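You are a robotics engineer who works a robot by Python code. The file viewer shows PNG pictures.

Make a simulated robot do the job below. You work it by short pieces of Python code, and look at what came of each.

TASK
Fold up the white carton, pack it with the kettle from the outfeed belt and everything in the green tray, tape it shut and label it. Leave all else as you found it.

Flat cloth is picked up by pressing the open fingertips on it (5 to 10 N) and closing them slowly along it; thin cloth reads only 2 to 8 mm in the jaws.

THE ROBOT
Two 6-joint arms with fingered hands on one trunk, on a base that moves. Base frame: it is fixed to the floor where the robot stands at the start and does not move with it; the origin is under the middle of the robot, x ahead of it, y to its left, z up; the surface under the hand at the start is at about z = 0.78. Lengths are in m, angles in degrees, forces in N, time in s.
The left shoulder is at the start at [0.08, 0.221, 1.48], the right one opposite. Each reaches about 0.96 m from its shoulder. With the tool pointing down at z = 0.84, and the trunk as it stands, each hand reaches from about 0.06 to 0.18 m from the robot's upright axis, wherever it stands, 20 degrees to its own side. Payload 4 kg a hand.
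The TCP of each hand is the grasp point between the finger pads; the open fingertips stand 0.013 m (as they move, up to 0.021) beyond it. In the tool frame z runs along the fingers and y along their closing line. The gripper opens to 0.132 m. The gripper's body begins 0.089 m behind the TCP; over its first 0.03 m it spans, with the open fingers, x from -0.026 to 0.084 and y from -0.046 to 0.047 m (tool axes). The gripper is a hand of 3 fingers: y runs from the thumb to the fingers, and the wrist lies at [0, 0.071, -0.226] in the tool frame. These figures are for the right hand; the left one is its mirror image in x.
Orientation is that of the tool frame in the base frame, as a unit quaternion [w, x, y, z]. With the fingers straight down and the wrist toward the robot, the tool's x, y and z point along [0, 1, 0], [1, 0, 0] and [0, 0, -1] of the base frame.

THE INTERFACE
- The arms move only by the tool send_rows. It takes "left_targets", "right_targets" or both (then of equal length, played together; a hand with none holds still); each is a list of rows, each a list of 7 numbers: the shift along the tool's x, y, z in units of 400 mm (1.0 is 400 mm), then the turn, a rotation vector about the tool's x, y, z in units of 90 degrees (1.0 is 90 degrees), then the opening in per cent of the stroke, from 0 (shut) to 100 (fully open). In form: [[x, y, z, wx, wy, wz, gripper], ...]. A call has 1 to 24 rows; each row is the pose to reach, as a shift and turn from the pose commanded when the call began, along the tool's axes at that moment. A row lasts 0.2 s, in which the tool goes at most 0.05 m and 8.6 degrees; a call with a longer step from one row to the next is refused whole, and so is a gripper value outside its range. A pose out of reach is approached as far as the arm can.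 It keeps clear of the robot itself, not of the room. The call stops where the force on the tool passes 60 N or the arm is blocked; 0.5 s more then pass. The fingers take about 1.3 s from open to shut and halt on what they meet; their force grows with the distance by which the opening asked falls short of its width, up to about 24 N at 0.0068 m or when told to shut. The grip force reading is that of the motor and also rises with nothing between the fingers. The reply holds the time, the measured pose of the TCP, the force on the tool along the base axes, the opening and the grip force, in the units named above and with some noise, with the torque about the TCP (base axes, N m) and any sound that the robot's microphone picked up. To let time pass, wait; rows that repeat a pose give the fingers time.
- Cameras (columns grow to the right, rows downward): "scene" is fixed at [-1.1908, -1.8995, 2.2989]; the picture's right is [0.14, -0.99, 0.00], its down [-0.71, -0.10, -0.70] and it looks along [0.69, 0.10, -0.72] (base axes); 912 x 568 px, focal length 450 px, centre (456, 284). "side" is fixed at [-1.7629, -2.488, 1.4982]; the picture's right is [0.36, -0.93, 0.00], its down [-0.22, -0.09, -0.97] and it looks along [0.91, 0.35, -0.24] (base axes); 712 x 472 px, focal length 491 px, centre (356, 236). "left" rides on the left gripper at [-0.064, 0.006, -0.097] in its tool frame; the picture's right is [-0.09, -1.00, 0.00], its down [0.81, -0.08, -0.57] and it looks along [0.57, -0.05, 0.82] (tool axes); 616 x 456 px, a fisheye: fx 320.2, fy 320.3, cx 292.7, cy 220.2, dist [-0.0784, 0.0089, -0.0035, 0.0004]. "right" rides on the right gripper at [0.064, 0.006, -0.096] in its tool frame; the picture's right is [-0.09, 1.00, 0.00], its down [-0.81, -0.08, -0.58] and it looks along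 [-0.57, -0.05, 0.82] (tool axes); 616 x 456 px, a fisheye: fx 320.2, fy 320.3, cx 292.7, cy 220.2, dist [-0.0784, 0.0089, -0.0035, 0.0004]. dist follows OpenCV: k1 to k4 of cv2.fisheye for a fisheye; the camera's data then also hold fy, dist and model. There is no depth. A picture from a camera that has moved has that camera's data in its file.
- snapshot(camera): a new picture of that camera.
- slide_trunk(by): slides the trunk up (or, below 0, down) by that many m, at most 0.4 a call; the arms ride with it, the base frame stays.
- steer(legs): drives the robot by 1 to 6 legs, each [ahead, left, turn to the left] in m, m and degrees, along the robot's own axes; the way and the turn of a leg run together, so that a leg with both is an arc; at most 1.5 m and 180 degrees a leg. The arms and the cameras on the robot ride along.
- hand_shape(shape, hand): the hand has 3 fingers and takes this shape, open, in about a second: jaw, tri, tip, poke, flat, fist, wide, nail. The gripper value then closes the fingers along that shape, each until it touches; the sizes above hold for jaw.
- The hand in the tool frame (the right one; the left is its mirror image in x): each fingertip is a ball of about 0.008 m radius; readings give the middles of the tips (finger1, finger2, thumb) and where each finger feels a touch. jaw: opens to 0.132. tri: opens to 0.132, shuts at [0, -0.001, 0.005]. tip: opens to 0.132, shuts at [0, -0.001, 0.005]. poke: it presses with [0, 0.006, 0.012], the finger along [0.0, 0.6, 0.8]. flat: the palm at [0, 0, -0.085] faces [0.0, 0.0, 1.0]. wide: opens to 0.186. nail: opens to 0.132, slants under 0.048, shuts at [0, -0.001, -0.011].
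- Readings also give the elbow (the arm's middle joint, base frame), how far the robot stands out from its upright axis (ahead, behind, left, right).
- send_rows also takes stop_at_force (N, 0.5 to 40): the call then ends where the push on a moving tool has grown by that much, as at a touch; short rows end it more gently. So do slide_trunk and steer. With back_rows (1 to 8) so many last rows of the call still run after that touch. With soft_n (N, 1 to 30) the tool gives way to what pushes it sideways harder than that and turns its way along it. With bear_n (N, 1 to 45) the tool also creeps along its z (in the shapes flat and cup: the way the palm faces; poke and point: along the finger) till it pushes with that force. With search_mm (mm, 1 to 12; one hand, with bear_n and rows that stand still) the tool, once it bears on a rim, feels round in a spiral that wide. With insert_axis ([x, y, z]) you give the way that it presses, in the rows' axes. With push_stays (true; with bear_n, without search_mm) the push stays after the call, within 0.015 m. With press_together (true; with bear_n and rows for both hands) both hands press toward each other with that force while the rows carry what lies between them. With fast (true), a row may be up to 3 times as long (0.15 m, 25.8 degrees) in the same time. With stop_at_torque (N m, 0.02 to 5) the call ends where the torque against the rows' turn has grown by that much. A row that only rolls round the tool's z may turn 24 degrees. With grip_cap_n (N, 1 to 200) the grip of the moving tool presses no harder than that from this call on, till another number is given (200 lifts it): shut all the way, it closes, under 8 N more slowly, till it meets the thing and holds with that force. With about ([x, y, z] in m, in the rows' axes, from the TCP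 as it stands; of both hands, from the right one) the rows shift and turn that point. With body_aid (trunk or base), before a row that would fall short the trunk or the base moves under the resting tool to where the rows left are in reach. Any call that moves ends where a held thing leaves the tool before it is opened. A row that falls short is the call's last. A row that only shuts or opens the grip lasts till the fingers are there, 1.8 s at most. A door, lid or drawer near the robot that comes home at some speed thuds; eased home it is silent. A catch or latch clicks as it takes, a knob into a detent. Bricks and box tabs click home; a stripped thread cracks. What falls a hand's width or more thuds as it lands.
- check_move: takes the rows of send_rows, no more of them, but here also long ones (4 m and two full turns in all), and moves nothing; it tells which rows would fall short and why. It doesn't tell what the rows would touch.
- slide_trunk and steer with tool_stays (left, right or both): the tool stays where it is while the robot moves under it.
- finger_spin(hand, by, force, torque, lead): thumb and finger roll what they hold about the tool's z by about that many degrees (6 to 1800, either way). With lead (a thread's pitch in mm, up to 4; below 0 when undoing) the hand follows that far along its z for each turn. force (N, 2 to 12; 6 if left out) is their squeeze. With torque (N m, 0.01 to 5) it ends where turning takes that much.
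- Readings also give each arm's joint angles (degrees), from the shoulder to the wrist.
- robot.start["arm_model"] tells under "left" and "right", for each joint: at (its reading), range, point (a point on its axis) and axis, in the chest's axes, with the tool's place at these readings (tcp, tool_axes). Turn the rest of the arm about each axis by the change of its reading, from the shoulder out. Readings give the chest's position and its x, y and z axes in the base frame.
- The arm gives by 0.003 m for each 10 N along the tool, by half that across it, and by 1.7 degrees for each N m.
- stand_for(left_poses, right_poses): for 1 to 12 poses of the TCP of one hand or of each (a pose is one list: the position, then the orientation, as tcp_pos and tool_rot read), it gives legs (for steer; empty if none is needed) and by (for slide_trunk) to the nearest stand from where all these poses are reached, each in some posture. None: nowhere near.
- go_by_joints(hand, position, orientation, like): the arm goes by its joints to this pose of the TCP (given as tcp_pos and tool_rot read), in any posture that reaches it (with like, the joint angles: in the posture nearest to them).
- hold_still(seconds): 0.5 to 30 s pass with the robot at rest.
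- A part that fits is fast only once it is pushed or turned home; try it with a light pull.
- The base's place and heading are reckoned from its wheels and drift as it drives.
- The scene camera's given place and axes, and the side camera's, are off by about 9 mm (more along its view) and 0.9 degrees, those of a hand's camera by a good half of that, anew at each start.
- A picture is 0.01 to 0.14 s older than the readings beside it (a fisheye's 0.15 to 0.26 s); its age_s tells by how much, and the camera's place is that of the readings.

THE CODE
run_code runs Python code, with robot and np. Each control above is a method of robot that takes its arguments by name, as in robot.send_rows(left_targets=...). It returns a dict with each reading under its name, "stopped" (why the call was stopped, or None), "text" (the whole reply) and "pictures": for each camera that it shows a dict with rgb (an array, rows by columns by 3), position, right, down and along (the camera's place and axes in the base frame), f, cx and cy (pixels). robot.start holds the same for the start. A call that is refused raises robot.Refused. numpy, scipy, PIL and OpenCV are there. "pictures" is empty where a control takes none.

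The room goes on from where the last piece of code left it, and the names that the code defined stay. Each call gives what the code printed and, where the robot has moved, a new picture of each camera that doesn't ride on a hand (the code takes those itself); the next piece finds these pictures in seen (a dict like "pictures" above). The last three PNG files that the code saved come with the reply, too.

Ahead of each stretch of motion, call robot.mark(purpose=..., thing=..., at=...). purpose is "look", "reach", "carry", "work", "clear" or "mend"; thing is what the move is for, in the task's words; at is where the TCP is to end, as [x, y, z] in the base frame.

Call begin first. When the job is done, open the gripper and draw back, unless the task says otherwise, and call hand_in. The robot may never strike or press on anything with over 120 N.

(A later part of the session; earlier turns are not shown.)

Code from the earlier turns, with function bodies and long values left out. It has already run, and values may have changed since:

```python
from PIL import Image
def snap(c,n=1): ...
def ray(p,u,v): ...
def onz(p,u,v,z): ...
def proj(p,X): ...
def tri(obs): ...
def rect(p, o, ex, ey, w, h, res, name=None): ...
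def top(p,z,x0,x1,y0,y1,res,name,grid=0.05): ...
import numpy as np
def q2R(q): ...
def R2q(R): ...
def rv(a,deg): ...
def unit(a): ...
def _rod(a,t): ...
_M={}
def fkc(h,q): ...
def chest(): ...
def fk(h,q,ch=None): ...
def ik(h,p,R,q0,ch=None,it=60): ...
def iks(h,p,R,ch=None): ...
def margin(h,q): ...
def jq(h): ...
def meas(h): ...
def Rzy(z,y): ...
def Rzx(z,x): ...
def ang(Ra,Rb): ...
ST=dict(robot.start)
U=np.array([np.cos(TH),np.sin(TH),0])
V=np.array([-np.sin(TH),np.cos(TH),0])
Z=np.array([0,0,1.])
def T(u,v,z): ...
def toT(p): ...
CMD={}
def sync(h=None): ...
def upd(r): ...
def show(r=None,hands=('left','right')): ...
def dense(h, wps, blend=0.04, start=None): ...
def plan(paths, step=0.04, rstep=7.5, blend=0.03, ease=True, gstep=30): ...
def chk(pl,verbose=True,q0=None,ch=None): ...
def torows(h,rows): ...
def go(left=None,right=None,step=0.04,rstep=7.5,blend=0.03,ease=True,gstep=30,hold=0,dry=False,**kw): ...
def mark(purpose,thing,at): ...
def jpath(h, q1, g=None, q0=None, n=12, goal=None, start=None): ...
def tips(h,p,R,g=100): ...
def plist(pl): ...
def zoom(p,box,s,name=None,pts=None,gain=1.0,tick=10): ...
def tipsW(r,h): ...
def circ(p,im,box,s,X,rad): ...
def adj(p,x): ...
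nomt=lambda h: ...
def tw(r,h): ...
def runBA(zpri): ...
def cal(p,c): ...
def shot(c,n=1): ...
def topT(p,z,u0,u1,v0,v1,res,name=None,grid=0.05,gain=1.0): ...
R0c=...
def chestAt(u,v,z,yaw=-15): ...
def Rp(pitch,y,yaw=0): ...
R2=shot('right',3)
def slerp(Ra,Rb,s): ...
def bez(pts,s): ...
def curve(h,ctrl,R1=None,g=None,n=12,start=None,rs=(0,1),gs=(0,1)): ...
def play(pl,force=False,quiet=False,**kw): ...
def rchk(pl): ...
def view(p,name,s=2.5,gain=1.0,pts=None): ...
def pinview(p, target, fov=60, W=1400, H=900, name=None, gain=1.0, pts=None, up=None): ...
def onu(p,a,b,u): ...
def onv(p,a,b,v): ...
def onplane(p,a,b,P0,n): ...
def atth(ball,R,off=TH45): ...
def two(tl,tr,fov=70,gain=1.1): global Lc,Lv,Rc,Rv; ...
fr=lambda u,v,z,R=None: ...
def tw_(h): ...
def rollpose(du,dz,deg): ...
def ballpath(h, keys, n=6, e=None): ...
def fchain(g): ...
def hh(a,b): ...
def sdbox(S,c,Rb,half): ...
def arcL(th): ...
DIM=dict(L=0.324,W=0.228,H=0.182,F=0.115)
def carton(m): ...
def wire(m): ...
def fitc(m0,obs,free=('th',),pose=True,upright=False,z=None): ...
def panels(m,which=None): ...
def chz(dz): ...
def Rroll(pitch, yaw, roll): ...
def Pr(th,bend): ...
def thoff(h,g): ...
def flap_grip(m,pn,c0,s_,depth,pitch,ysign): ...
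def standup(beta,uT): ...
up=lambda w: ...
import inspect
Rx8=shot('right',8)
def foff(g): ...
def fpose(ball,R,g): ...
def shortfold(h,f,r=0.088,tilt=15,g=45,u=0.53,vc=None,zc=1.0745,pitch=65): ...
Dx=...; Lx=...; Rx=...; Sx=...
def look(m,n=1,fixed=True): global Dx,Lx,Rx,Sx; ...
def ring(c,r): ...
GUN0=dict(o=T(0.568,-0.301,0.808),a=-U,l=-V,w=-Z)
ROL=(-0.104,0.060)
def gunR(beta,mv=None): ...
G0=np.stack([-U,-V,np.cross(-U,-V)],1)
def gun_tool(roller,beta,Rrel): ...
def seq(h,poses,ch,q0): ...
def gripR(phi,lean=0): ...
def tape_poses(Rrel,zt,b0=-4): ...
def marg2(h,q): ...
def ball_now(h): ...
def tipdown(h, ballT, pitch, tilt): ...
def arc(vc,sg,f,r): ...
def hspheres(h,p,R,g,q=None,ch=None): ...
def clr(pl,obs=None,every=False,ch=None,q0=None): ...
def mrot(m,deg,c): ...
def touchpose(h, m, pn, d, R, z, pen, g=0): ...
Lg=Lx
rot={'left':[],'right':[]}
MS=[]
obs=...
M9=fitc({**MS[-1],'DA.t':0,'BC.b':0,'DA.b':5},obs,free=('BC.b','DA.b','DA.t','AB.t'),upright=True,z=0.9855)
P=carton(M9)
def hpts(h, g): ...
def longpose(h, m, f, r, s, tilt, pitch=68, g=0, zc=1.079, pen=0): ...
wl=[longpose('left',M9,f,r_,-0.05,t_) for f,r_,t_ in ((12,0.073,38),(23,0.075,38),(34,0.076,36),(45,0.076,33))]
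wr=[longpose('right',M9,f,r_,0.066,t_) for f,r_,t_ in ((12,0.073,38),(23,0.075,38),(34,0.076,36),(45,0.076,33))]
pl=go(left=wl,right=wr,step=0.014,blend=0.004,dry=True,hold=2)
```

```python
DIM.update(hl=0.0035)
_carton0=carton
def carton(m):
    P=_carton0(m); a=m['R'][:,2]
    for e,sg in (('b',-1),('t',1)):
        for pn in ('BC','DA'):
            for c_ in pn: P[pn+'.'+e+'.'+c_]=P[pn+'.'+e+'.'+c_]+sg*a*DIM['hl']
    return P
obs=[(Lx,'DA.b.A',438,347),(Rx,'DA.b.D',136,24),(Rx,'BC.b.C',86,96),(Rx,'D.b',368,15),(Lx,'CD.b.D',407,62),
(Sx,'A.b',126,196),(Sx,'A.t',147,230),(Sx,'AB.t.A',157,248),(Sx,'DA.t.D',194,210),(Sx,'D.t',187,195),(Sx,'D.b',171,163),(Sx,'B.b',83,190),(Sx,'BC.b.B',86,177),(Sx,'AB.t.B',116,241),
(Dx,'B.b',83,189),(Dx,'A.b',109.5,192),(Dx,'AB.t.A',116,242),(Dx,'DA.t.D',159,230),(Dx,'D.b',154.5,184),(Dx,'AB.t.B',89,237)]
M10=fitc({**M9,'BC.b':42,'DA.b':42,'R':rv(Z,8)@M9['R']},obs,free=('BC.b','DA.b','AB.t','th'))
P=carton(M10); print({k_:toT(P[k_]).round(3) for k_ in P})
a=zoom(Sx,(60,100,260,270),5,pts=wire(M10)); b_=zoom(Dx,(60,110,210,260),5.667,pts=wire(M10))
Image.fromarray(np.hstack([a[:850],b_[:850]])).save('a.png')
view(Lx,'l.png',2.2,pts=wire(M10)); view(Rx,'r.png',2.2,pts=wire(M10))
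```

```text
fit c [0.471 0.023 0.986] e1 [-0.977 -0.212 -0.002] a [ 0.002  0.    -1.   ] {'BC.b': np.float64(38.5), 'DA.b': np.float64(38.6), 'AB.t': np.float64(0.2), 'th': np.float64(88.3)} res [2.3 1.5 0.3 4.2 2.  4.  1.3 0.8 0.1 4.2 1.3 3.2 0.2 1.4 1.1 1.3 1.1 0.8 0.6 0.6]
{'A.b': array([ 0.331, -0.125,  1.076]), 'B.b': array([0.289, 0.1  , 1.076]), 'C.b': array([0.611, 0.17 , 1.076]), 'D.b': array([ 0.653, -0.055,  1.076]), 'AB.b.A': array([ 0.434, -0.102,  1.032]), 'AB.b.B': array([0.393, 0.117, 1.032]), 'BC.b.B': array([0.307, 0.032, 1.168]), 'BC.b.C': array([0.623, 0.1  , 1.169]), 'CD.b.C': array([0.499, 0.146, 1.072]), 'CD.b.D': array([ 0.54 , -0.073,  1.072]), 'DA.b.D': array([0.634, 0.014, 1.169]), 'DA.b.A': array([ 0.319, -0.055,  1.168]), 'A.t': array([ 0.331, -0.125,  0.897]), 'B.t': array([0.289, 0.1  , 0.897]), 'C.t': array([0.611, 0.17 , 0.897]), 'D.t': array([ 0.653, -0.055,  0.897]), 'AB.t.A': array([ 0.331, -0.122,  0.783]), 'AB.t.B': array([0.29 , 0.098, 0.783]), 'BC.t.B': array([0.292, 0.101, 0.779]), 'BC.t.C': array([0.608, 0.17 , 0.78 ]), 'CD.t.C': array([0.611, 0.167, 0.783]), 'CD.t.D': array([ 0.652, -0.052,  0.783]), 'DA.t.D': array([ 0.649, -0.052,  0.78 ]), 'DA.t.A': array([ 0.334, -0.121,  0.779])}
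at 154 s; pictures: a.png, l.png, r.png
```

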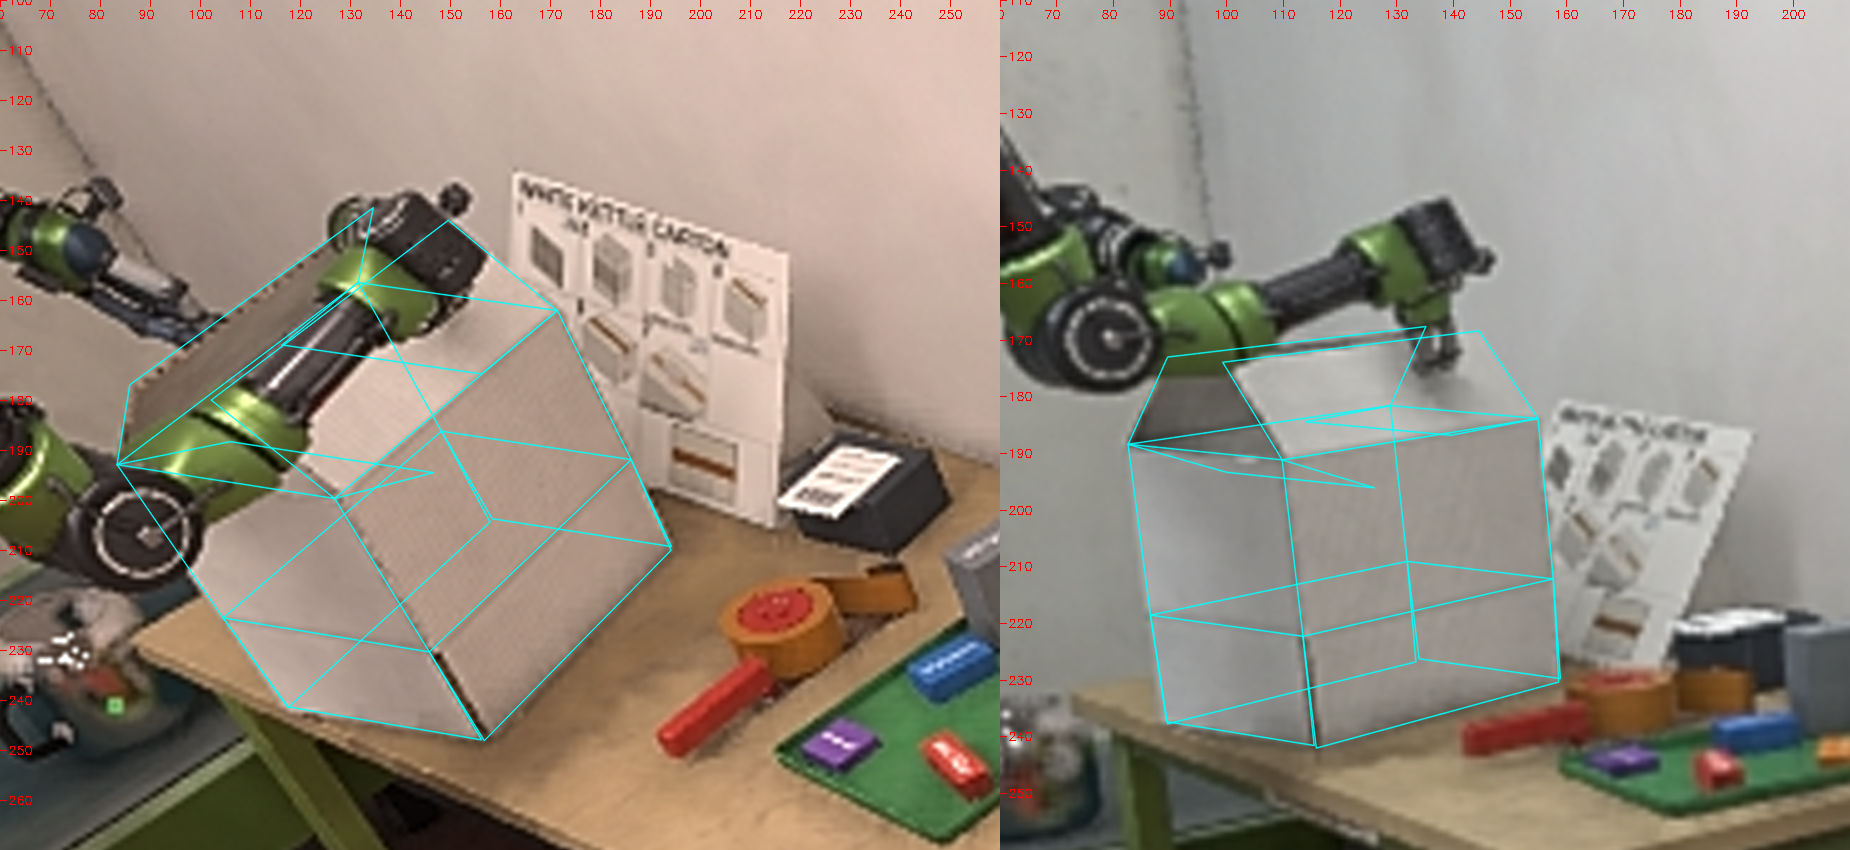

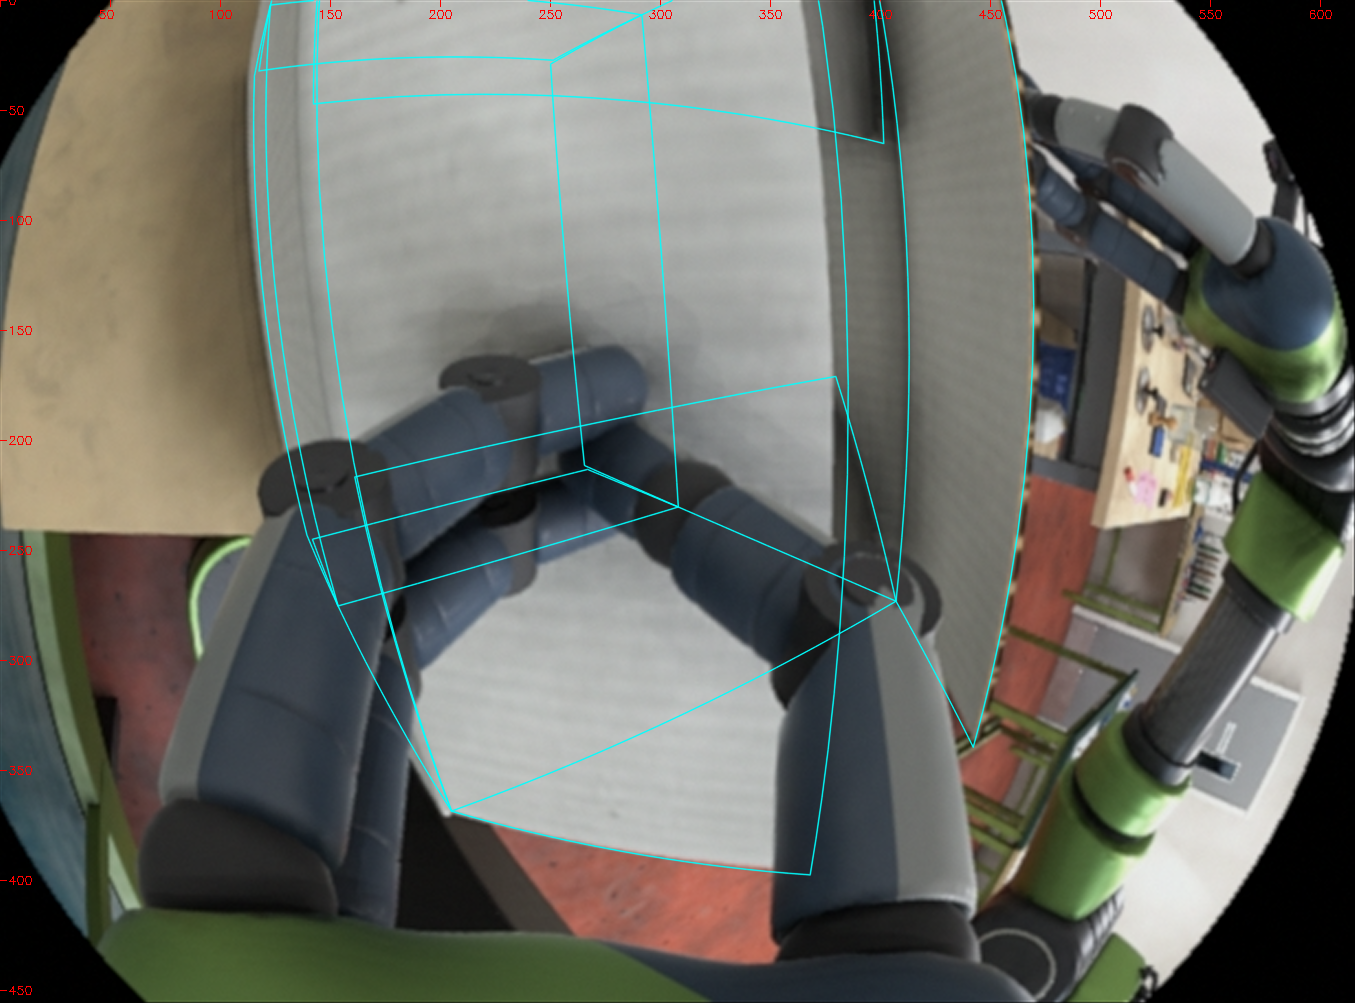

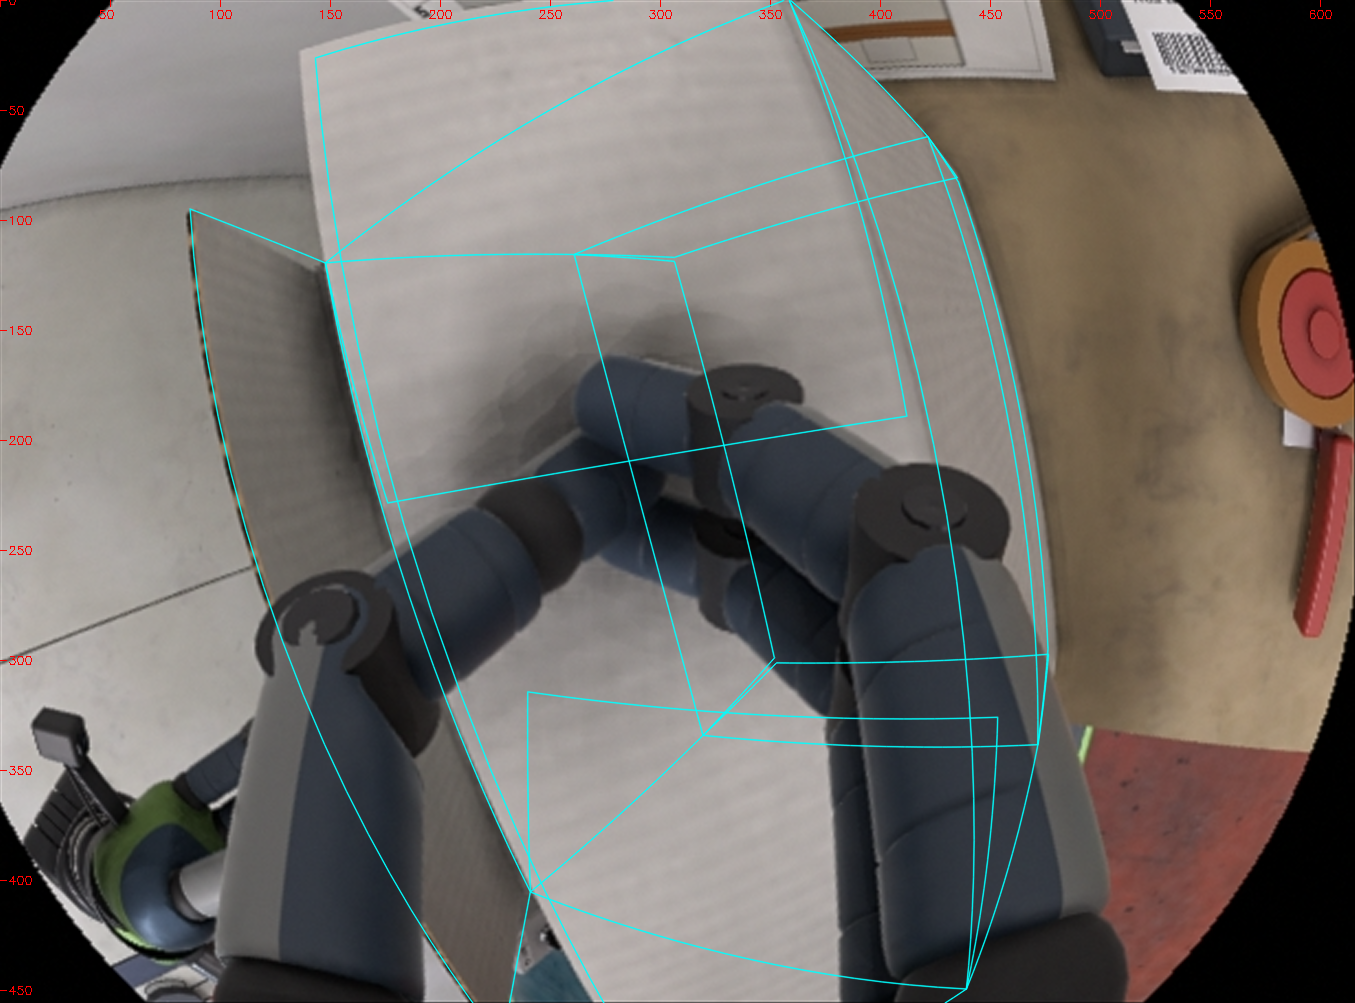

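```python
ks=((50,0.073,32),(62,0.074,28),(73,0.075,24),(83,0.076,20))
def lp(h,m,f,r,s,tilt,yawback,**k):
    p,R,g=longpose(h,m,f,r,s,tilt,**k); return (p,rv(Z,-yawback)@R,g)
wl=[lp('left',M10,f,r_,-0.034,t_,yb,zc=1.0795) for (f,r_,t_),yb in zip(ks,(9,6,3,0))]
wr=[lp('right',M10,f,r_,0.052,t_+3,yb,zc=1.0795) for (f,r_,t_),yb in zip(ks,(9,6,3,0))]
pl=go(left=wl,right=wr,step=0.014,blend=0.004,dry=True,hold=2); b_=clr(pl,{'box':(M10['c'],M10['R'],np.array([0.166,0.116,0.094]))})
print([toT(x[0]) for x in wl],[toT(x[0]) for x in wr])
mark('work','long bottom flaps of the white carton',wr[-1][0])
if b_['hands'][0]>0.012:
    r=play(pl)
    look({**M10,'BC.b':83,'DA.b':83}); print(tw_('left'),tw_('right'))
```

```text
chk left 8 rows err 0.0002  margin 31 jump 7 end [ -8.  -2. 113.  48. -69. 106.]
 chk right 8 rows err 0.0001  margin 30 jump 3 end [ -5.  22.  81.  64. -85.  84.]
 clear: {'l-box': (0.009, 'row', 5, 'sph', 13), 'r-box': (0.009, 'row', 7, 'sph', 26)}
[array([0.423, 0.082, 1.141]), array([0.426, 0.071, 1.131]), array([0.427, 0.063, 1.12 ]), array([0.429, 0.057, 1.109])] [array([ 0.536, -0.033,  1.141]), array([ 0.534, -0.023,  1.132]), array([ 0.532, -0.014,  1.121]), array([ 0.531, -0.008,  1.109])]
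 chk left 8 rows err 0.0002  margin 31 jump 7 end [ -8.  -2. 113.  48. -69. 106.]
 chk right 8 rows err 0.0001  margin 30 jump 3 end [ -5.  22.  81.  64. -85.  84.]
t 157.2 stopped: None
  left T [0.43  0.057 1.11 ] F(T) [-0.3  2.1  4.5] tq [ 0.01  0.02 -0.05] w 0.0 gf 24.4 q [ -8.  -2. 114.  48. -69. 106.] err [ 1.7 -0.2  0.7] 0.3
  right T [ 0.531 -0.01   1.111] F(T) [ 1.4 -3.9  4.6] tq [0.   0.03 0.01] w 0.0 gf 23.9 q [ -5.  21.  82.  64. -85.  85.] err [-0.1 -2.1  2.3] 0.2
   | left_mean force: [-0.24, 2.83, 4.37]
   | right_mean force: [0.75, -3.43, 4.63]
   | left joints allow a turn about the tool's z of: [70.0, -50.0]
   | right joints allow a turn about the tool's z of: [70.0, -60.0]
[] []
at 161 s; pictures: scene, side, hands.png, a.png
```

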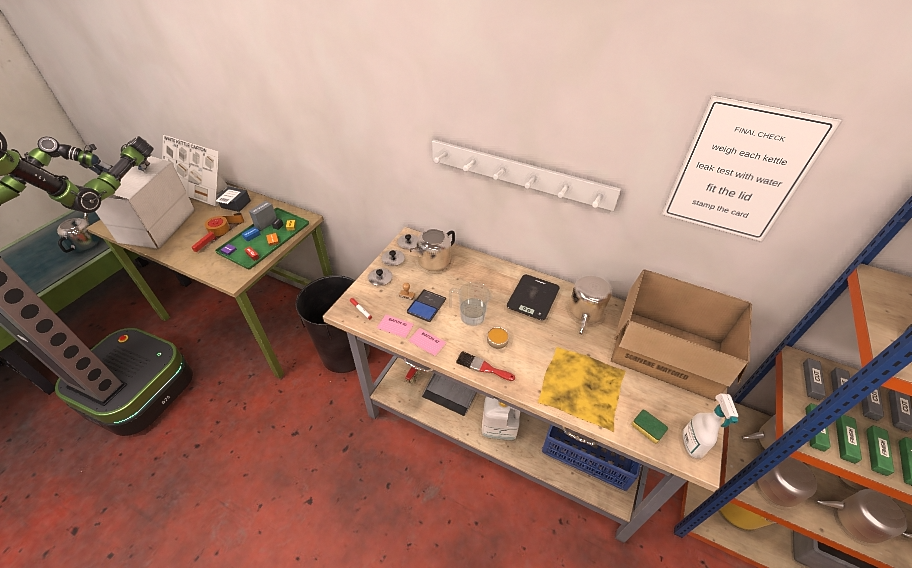

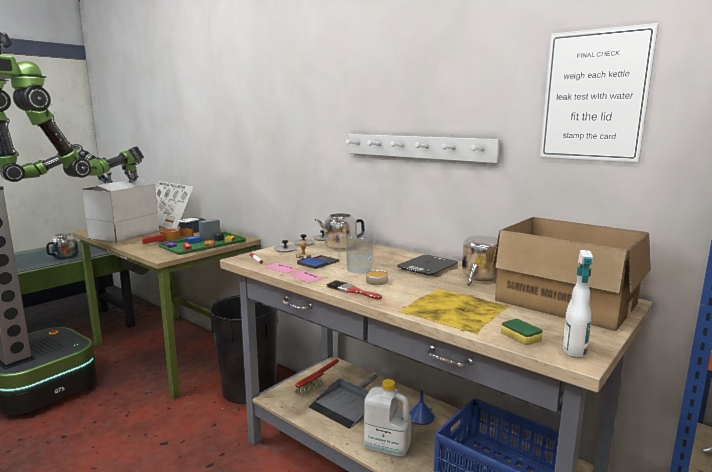

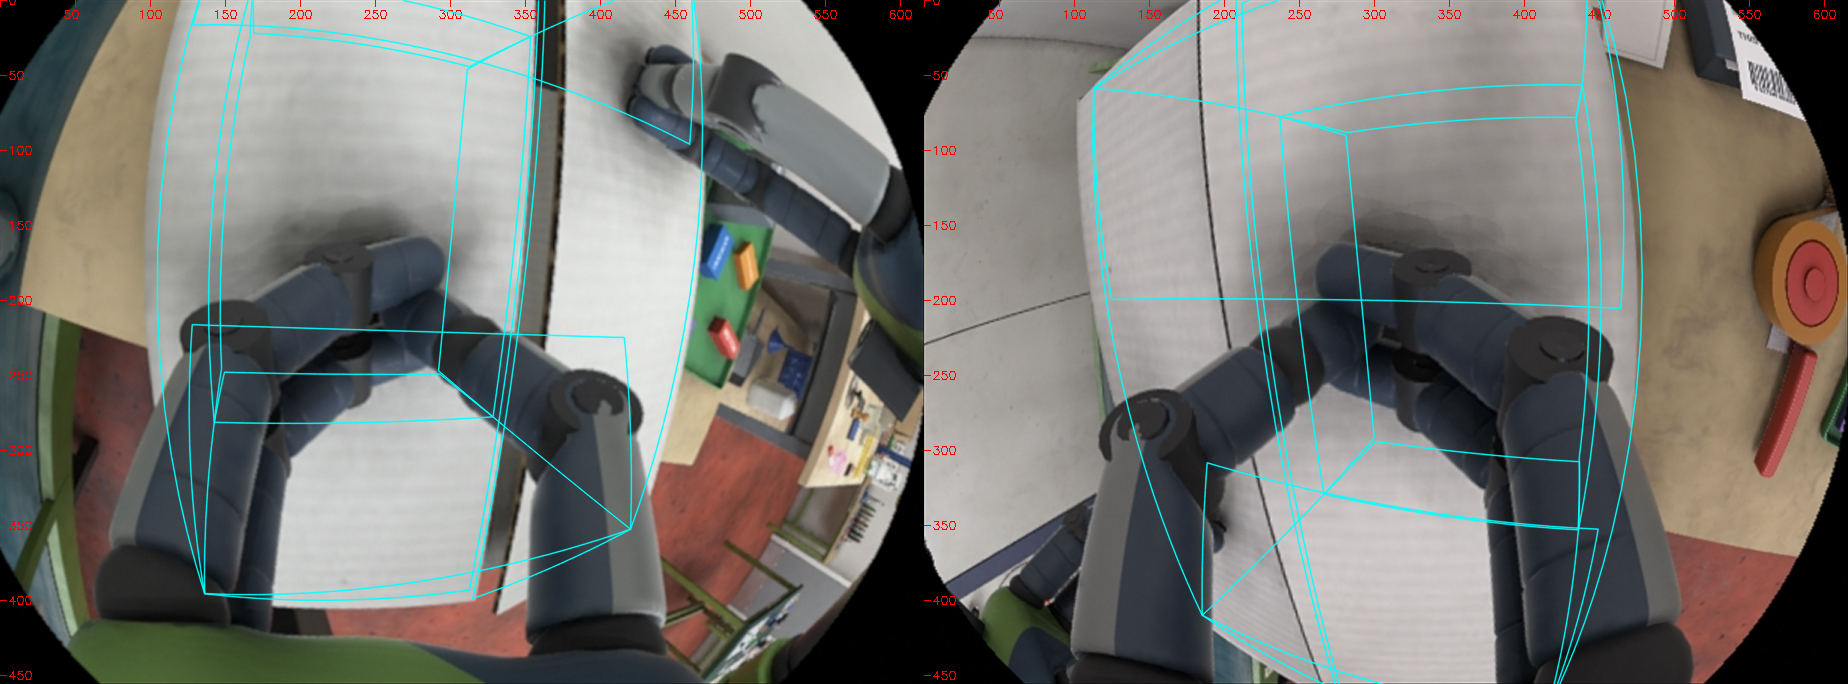

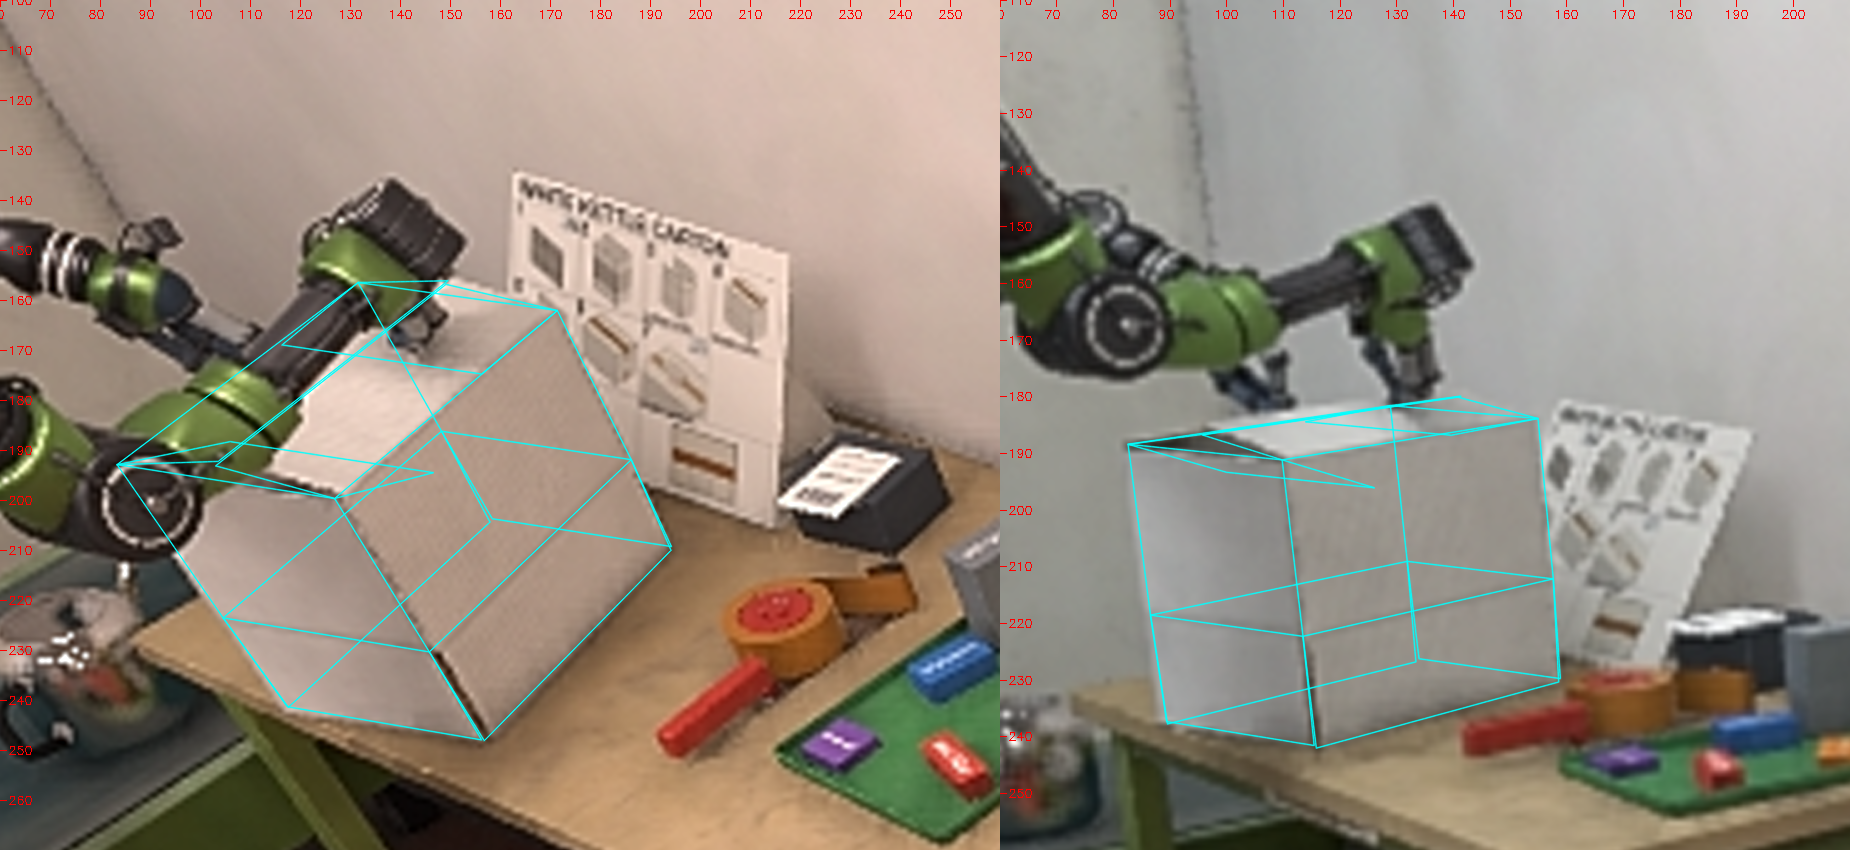

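```python
def cframe(m):
    e=unit(-m['R'][:,0]*[1,1,0]); 
    if e@U<0: e=-e
    c=m['c'].copy(); c[2]=0; return c,e,np.cross(Z,e)
CC,CE,CL=cframe(M10)
def K(s,l,z): return CC+CE*s+CL*l+Z*z
def toK(p): return np.array([(p-CC)@CE,(p-CC)@CL,p[2]])
def vK(p): return np.array([p@CE,p@CL,p[2]])
def cyaw(): return np.degrees(np.arctan2(CE@V,CE@U))
def RK(pitch,ysign,tilt=0,yaw=0): return rv(Z,cyaw()+yaw)@rv(U,-ysign*tilt)@Rp(pitch,ysign*V)
def gun_tool(roller,beta,Rrel):
    G=gunR(beta,-CE); return roller-G@np.array([ROL[0],ROL[1],0]),G@Rrel
def tape_poses(Rrel,zt,b0=-2):
    uf,un=0.166,-0.166
    return [gun_tool(K(u,0,z),b,Rrel) for u,z,b in ((uf+0.035,zt+0.03,b0),(uf+0.03,zt-0.055,b0),(uf+0.012,zt,0),(uf,zt+0.012,3),(0,zt+0.012,10),(un+0.05,zt+0.012,40),(un-0.012,zt,52),(un-0.012,zt-0.06,52),(un-0.012,zt-0.06,25),(un-0.02,zt-0.06,0))]
def marg3(h,qs):
    qs=np.atleast_2d(qs); lo=_M[h]['lo'].copy(); lo[2]=34; d=np.minimum(qs-lo,_M[h]['hi']-qs); return d.min(0)
res=[]
LP=[(K(-0.08,0,1.09),RK(58,1)),(K(-0.03,0.085,1.09),RK(60,1,25))]
for phi in (-85,-75,-65,-55):
    Rg=gripR(phi,0); Rrel=G0.T@Rg; tp=tape_poses(Rrel,1.081)
    for ub in (0.02,0.05,0.08):
      for vb in (-0.16,-0.10,-0.04):
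        for yw in (0,12):
          for zc in (1.46,1.52,1.57):
            ch=chestAt(ub,vb,zc,-15+yw); q0=np.array([10,30,60,35,-90,80.])
            e,m_,qs=seq('right',[(GUN0['o'],Rg)],ch,q0)
            if e>0.002: continue
            e2,m2,qs2=seq('right',tp,ch,np.array([-5,40,50,100,-50,140.]))
            e3,m3,qs3=seq('left',LP,ch,np.array([0,-10,125,40,-80,100.]))
            if max(e2,e3)<0.002:
                mr=marg3('right',qs+qs2); ml=marg3('left',qs3); res.append((min(mr.min(),ml.min()),phi,ub,vb,yw,zc,mr.round(0),ml.round(0)))
res.sort(key=lambda x:-x[0])
for x in res[:14]: print(round(x[0]),*x[1:])
```

```text
9 -65 0.05 -0.04 12 1.52 [78. 24. 14. 36. 10. 16.] [ 56.  39.   9. 103.  44.  43.]
9 -75 0.08 -0.1 12 1.57 [84. 23.  9. 22. 28. 11.] [66. 33. 10. 95. 31. 55.]
7 -65 0.08 -0.04 12 1.52 [77. 20. 23. 37.  7. 13.] [ 51.  34.   7. 101.  44.  38.]
7 -75 0.08 -0.04 12 1.57 [76. 21. 15. 40.  7.  8.] [51. 33. 14. 98. 48. 38.]
6 -65 0.02 -0.04 12 1.46 [80. 28. 16. 35.  6.  8.] [ 61.  48.   6. 106.  33.  45.]
6 -65 0.05 -0.1 12 1.52 [86. 26.  8. 30. 17. 20.] [70. 41.  6. 96. 30. 56.]
5 -75 0.02 -0.04 12 1.52 [79. 27.  6. 38. 17.  5.] [ 61.  44.  13. 104.  44.  46.]
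5 -55 0.05 -0.04 12 1.52 [80. 26.  8. 35.  5. 30.] [ 56.  39.   9. 103.  44.  43.]
4 -75 0.05 -0.16 12 1.52 [71. 30.  5. 17. 26.  8.] [83. 37.  4. 92. 18. 72.]
4 -75 0.05 -0.1 12 1.52 [85. 24. 14. 29. 21.  4.] [70. 41.  6. 96. 30. 56.]
3 -65 0.08 -0.1 12 1.52 [86. 22. 20. 27. 15. 16.] [66. 35.  3. 95. 28. 53.]
3 -55 0.08 -0.1 12 1.52 [87. 24. 15. 29. 11. 31.] [66. 35.  3. 95. 28. 53.]
3 -65 0.08 -0.04 12 1.57 [77. 23.  9. 37.  3. 23.] [51. 33. 14. 98. 48. 38.]
3 -55 0.08 -0.04 12 1.52 [79. 22. 20. 35.  3. 27.] [ 51.  34.   7. 101.  44.  38.]
at 161 s; pictures: none, as the robot has not moved
```

```python
print(toK(CMD['left'][0]),toK(CMD['right'][0]))
def lhold(s,fl,z,tilt,g,pitch=66):
    # fingers (mean ball) at lateral fl, height z
    R=RK(pitch,1,tilt); return fpose(K(s,fl,z),R,g)
wl=[lhold(-0.038,0.047,1.101,16,14,68),lhold(-0.048,0.045,1.099,10,34,67),lhold(-0.056,0.043,1.097,4,50),lhold(-0.058,0.042,1.092,-3.4,50)]
wr=[longpose('right',M10,f,0.076,0.052,23,zc=1.0795) for f in (86,88,89,89)]
pl=go(left=wl,right=wr,step=0.014,gstep=13,rstep=5,blend=0.004,dry=True,hold=2); b_=clr(pl)
print([ [toK(t).round(3) for t in tips('left',*x)] for x in pl['left']])
mark('work','long bottom flaps of the white carton',wl[-1][0])
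if b_['hands'][0]>0.012:
    r=play(pl)
    look({**M10,'BC.b':90,'DA.b':90},fixed=False); print(tw_('left'),tw_('right'),[toK(x).round(4) for x in tipsW(ST,'left')])
```

```text
[-0.034  0.042  1.109] [ 0.052 -0.043  1.109]
 chk left 9 rows err 0.0001  margin 33 jump 7 end [-27.   4. 111.  16. -75. 121.]
 chk right 9 rows err 0.0002  margin 30 jump 2 end [ -5.  22.  80.  64. -84.  83.]
 clear: {'hands': (0.033, 'row', 6, 'sph', 42, 39)}
[[array([-0.034,  0.048,  1.101]), array([-0.034,  0.028,  1.108])], [array([-0.039,  0.047,  1.101]), array([-0.039,  0.012,  1.11 ])], [array([-0.045,  0.046,  1.099]), array([-0.045, -0.007,  1.11 ])], [array([-0.051,  0.044,  1.098]), array([-0.051, -0.025,  1.107])], [array([-0.056,  0.043,  1.096]), array([-0.056, -0.039,  1.1  ])], [array([-0.058,  0.042,  1.093]), array([-0.058, -0.04 ,  1.09 ])], [array([-0.058,  0.042,  1.092]), array([-0.058, -0.04 ,  1.087])], [array([-0.058,  0.042,  1.092]), array([-0.058, -0.04 ,  1.087])], [array([-0.058,  0.042,  1.092]), array([-0.058, -0.04 ,  1.087])]]
 chk left 9 rows err 0.0001  margin 33 jump 7 end [-27.   4. 111.  16. -75. 121.]
 chk right 9 rows err 0.0002  margin 30 jump 2 end [ -5.  22.  80.  64. -84.  83.]
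t 164.1 stopped: None
  left T [0.413 0.009 1.097] F(T) [-0.5  0.8  7.2] tq [ 0.    0.03 -0.01] w 0.0422 gf 6.3 q [-27.   3. 112.  16. -75. 121.] err [ 1.1 -1.8  2.4] 0.1
  right T [ 0.531 -0.006  1.101] F(T) [0.4 0.2 0.2] tq [-0.01 -0.   -0.02] w 0.0 gf 23.9 q [ -6.  21.  81.  64. -84.  84.] err [ 0.2  0.2 -0.6] 0.2
   | left_mean force: [0.18, 0.56, 8.55]
   | left_touch: [-, [0.0161, 0.0288, 0.0125], [0.0049, -0.0234, 0.0112]]
   | right_mean force: [-0.06, 0.11, -0.03]
   | left joints allow a turn about the tool's z of: [60.0, -40.0]
   | right joints allow a turn about the tool's z of: [70.0, -60.0]
[None, array([0.398, 0.036, 1.08 ]), array([ 0.418, -0.013,  1.083])] [] [array([-0.047,  0.025,  1.1  ]), array([-0.068,  0.029,  1.09 ]), array([-0.059, -0.023,  1.096])]
at 167 s; pictures: scene, side, hands.png
```

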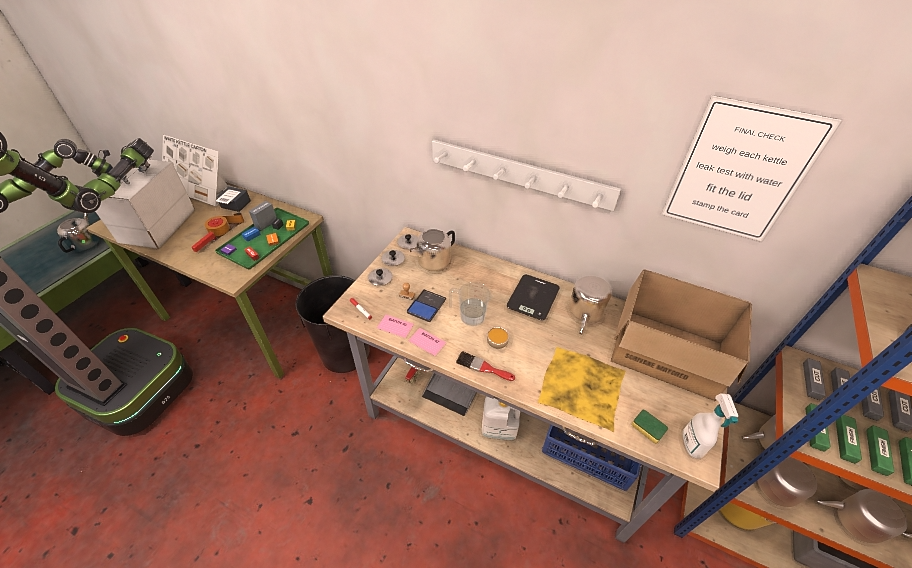

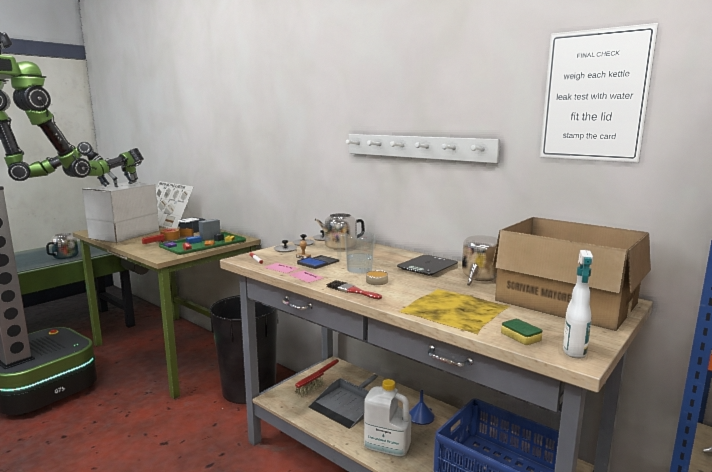

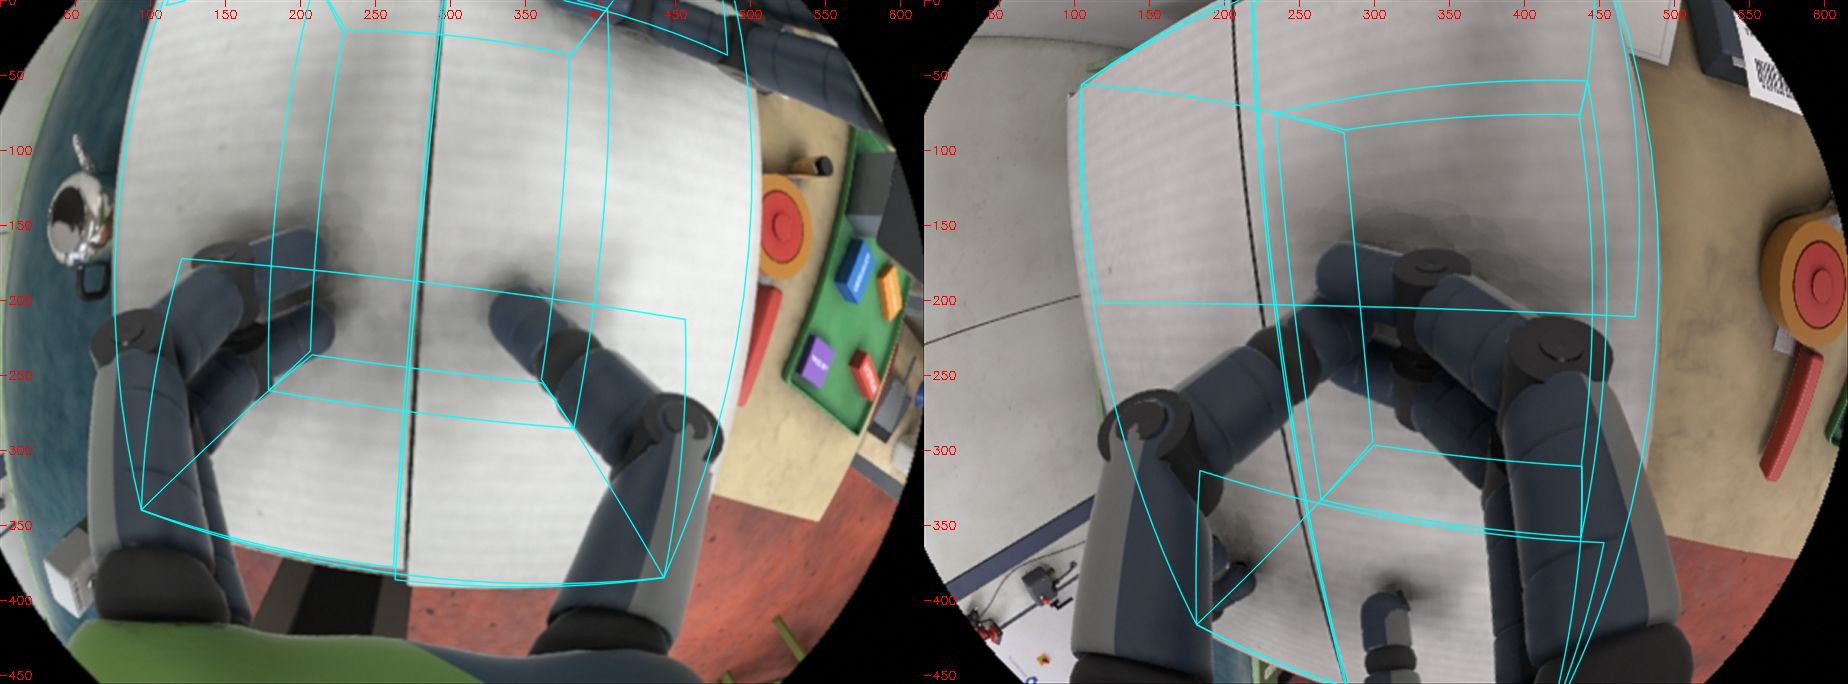

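```python
Lh=shot('left',4); Rh=shot('right',4)
ims=[]
for p_ in (Rx8,Rg,Lg,Lh,R0c,R2):
    pv=pinview(p_,T(0.585,-0.32,0.82),2*np.degrees(np.arctan(0.13/np.linalg.norm(T(0.585,-0.32,0.82)-p_['position']))),600,600,up=U if p_ is not R0c and p_ is not R2 else None)
    ims.append((pv,zoom(pv,(0,0,600,600),1,tick=50,gain=1.25,pts=[T(0.568,-0.301,0.835),T(0.672,-0.361,0.838),T(0.659,-0.341,0.832)])))
GV=[x[0] for x in ims]
Image.fromarray(np.vstack([np.hstack([x[1] for x in ims[:3]]),np.hstack([x[1] for x in ims[3:]])])).save('a.png')
```

```text
Traceback (most recent call last):
  File "code94", line 5, in <module>
    pv=pinview(p_,T(0.585,-0.32,0.82),2*np.degrees(np.arctan(0.13/np.linalg.norm(T(0.585,-0.32,0.82)-p_['position']))),600,600,up=U if p_ is not R0c and p_ is not R2 else None)
                                                                                                     ~~^^^^^^^^^^^^
IndexError: only integers, slices (`:`), ellipsis (`...`), numpy.newaxis (`None`) and integer or boolean arrays are valid indices
at 173 s; pictures: none, as the robot has not moved
```

```python
ims=[]
for p_ in (Rx8,Rh,Lg,Lh,R0c,R2):
    pv=pinview(p_,T(0.585,-0.32,0.82),2*np.degrees(np.arctan(0.13/np.linalg.norm(T(0.585,-0.32,0.82)-p_['position']))),600,600,up=U if p_ is not R0c and p_ is not R2 else None)
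    ims.append((pv,zoom(pv,(0,0,600,600),1,tick=50,gain=1.25,pts=[T(0.568,-0.301,0.835),T(0.672,-0.361,0.838),T(0.659,-0.341,0.832)])))
GV=[x[0] for x in ims]
Image.fromarray(np.vstack([np.hstack([x[1] for x in ims[:3]]),np.hstack([x[1] for x in ims[3:]])])).save('a.png')
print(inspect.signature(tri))
```

```text
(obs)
at 173 s; pictures: a.png
```

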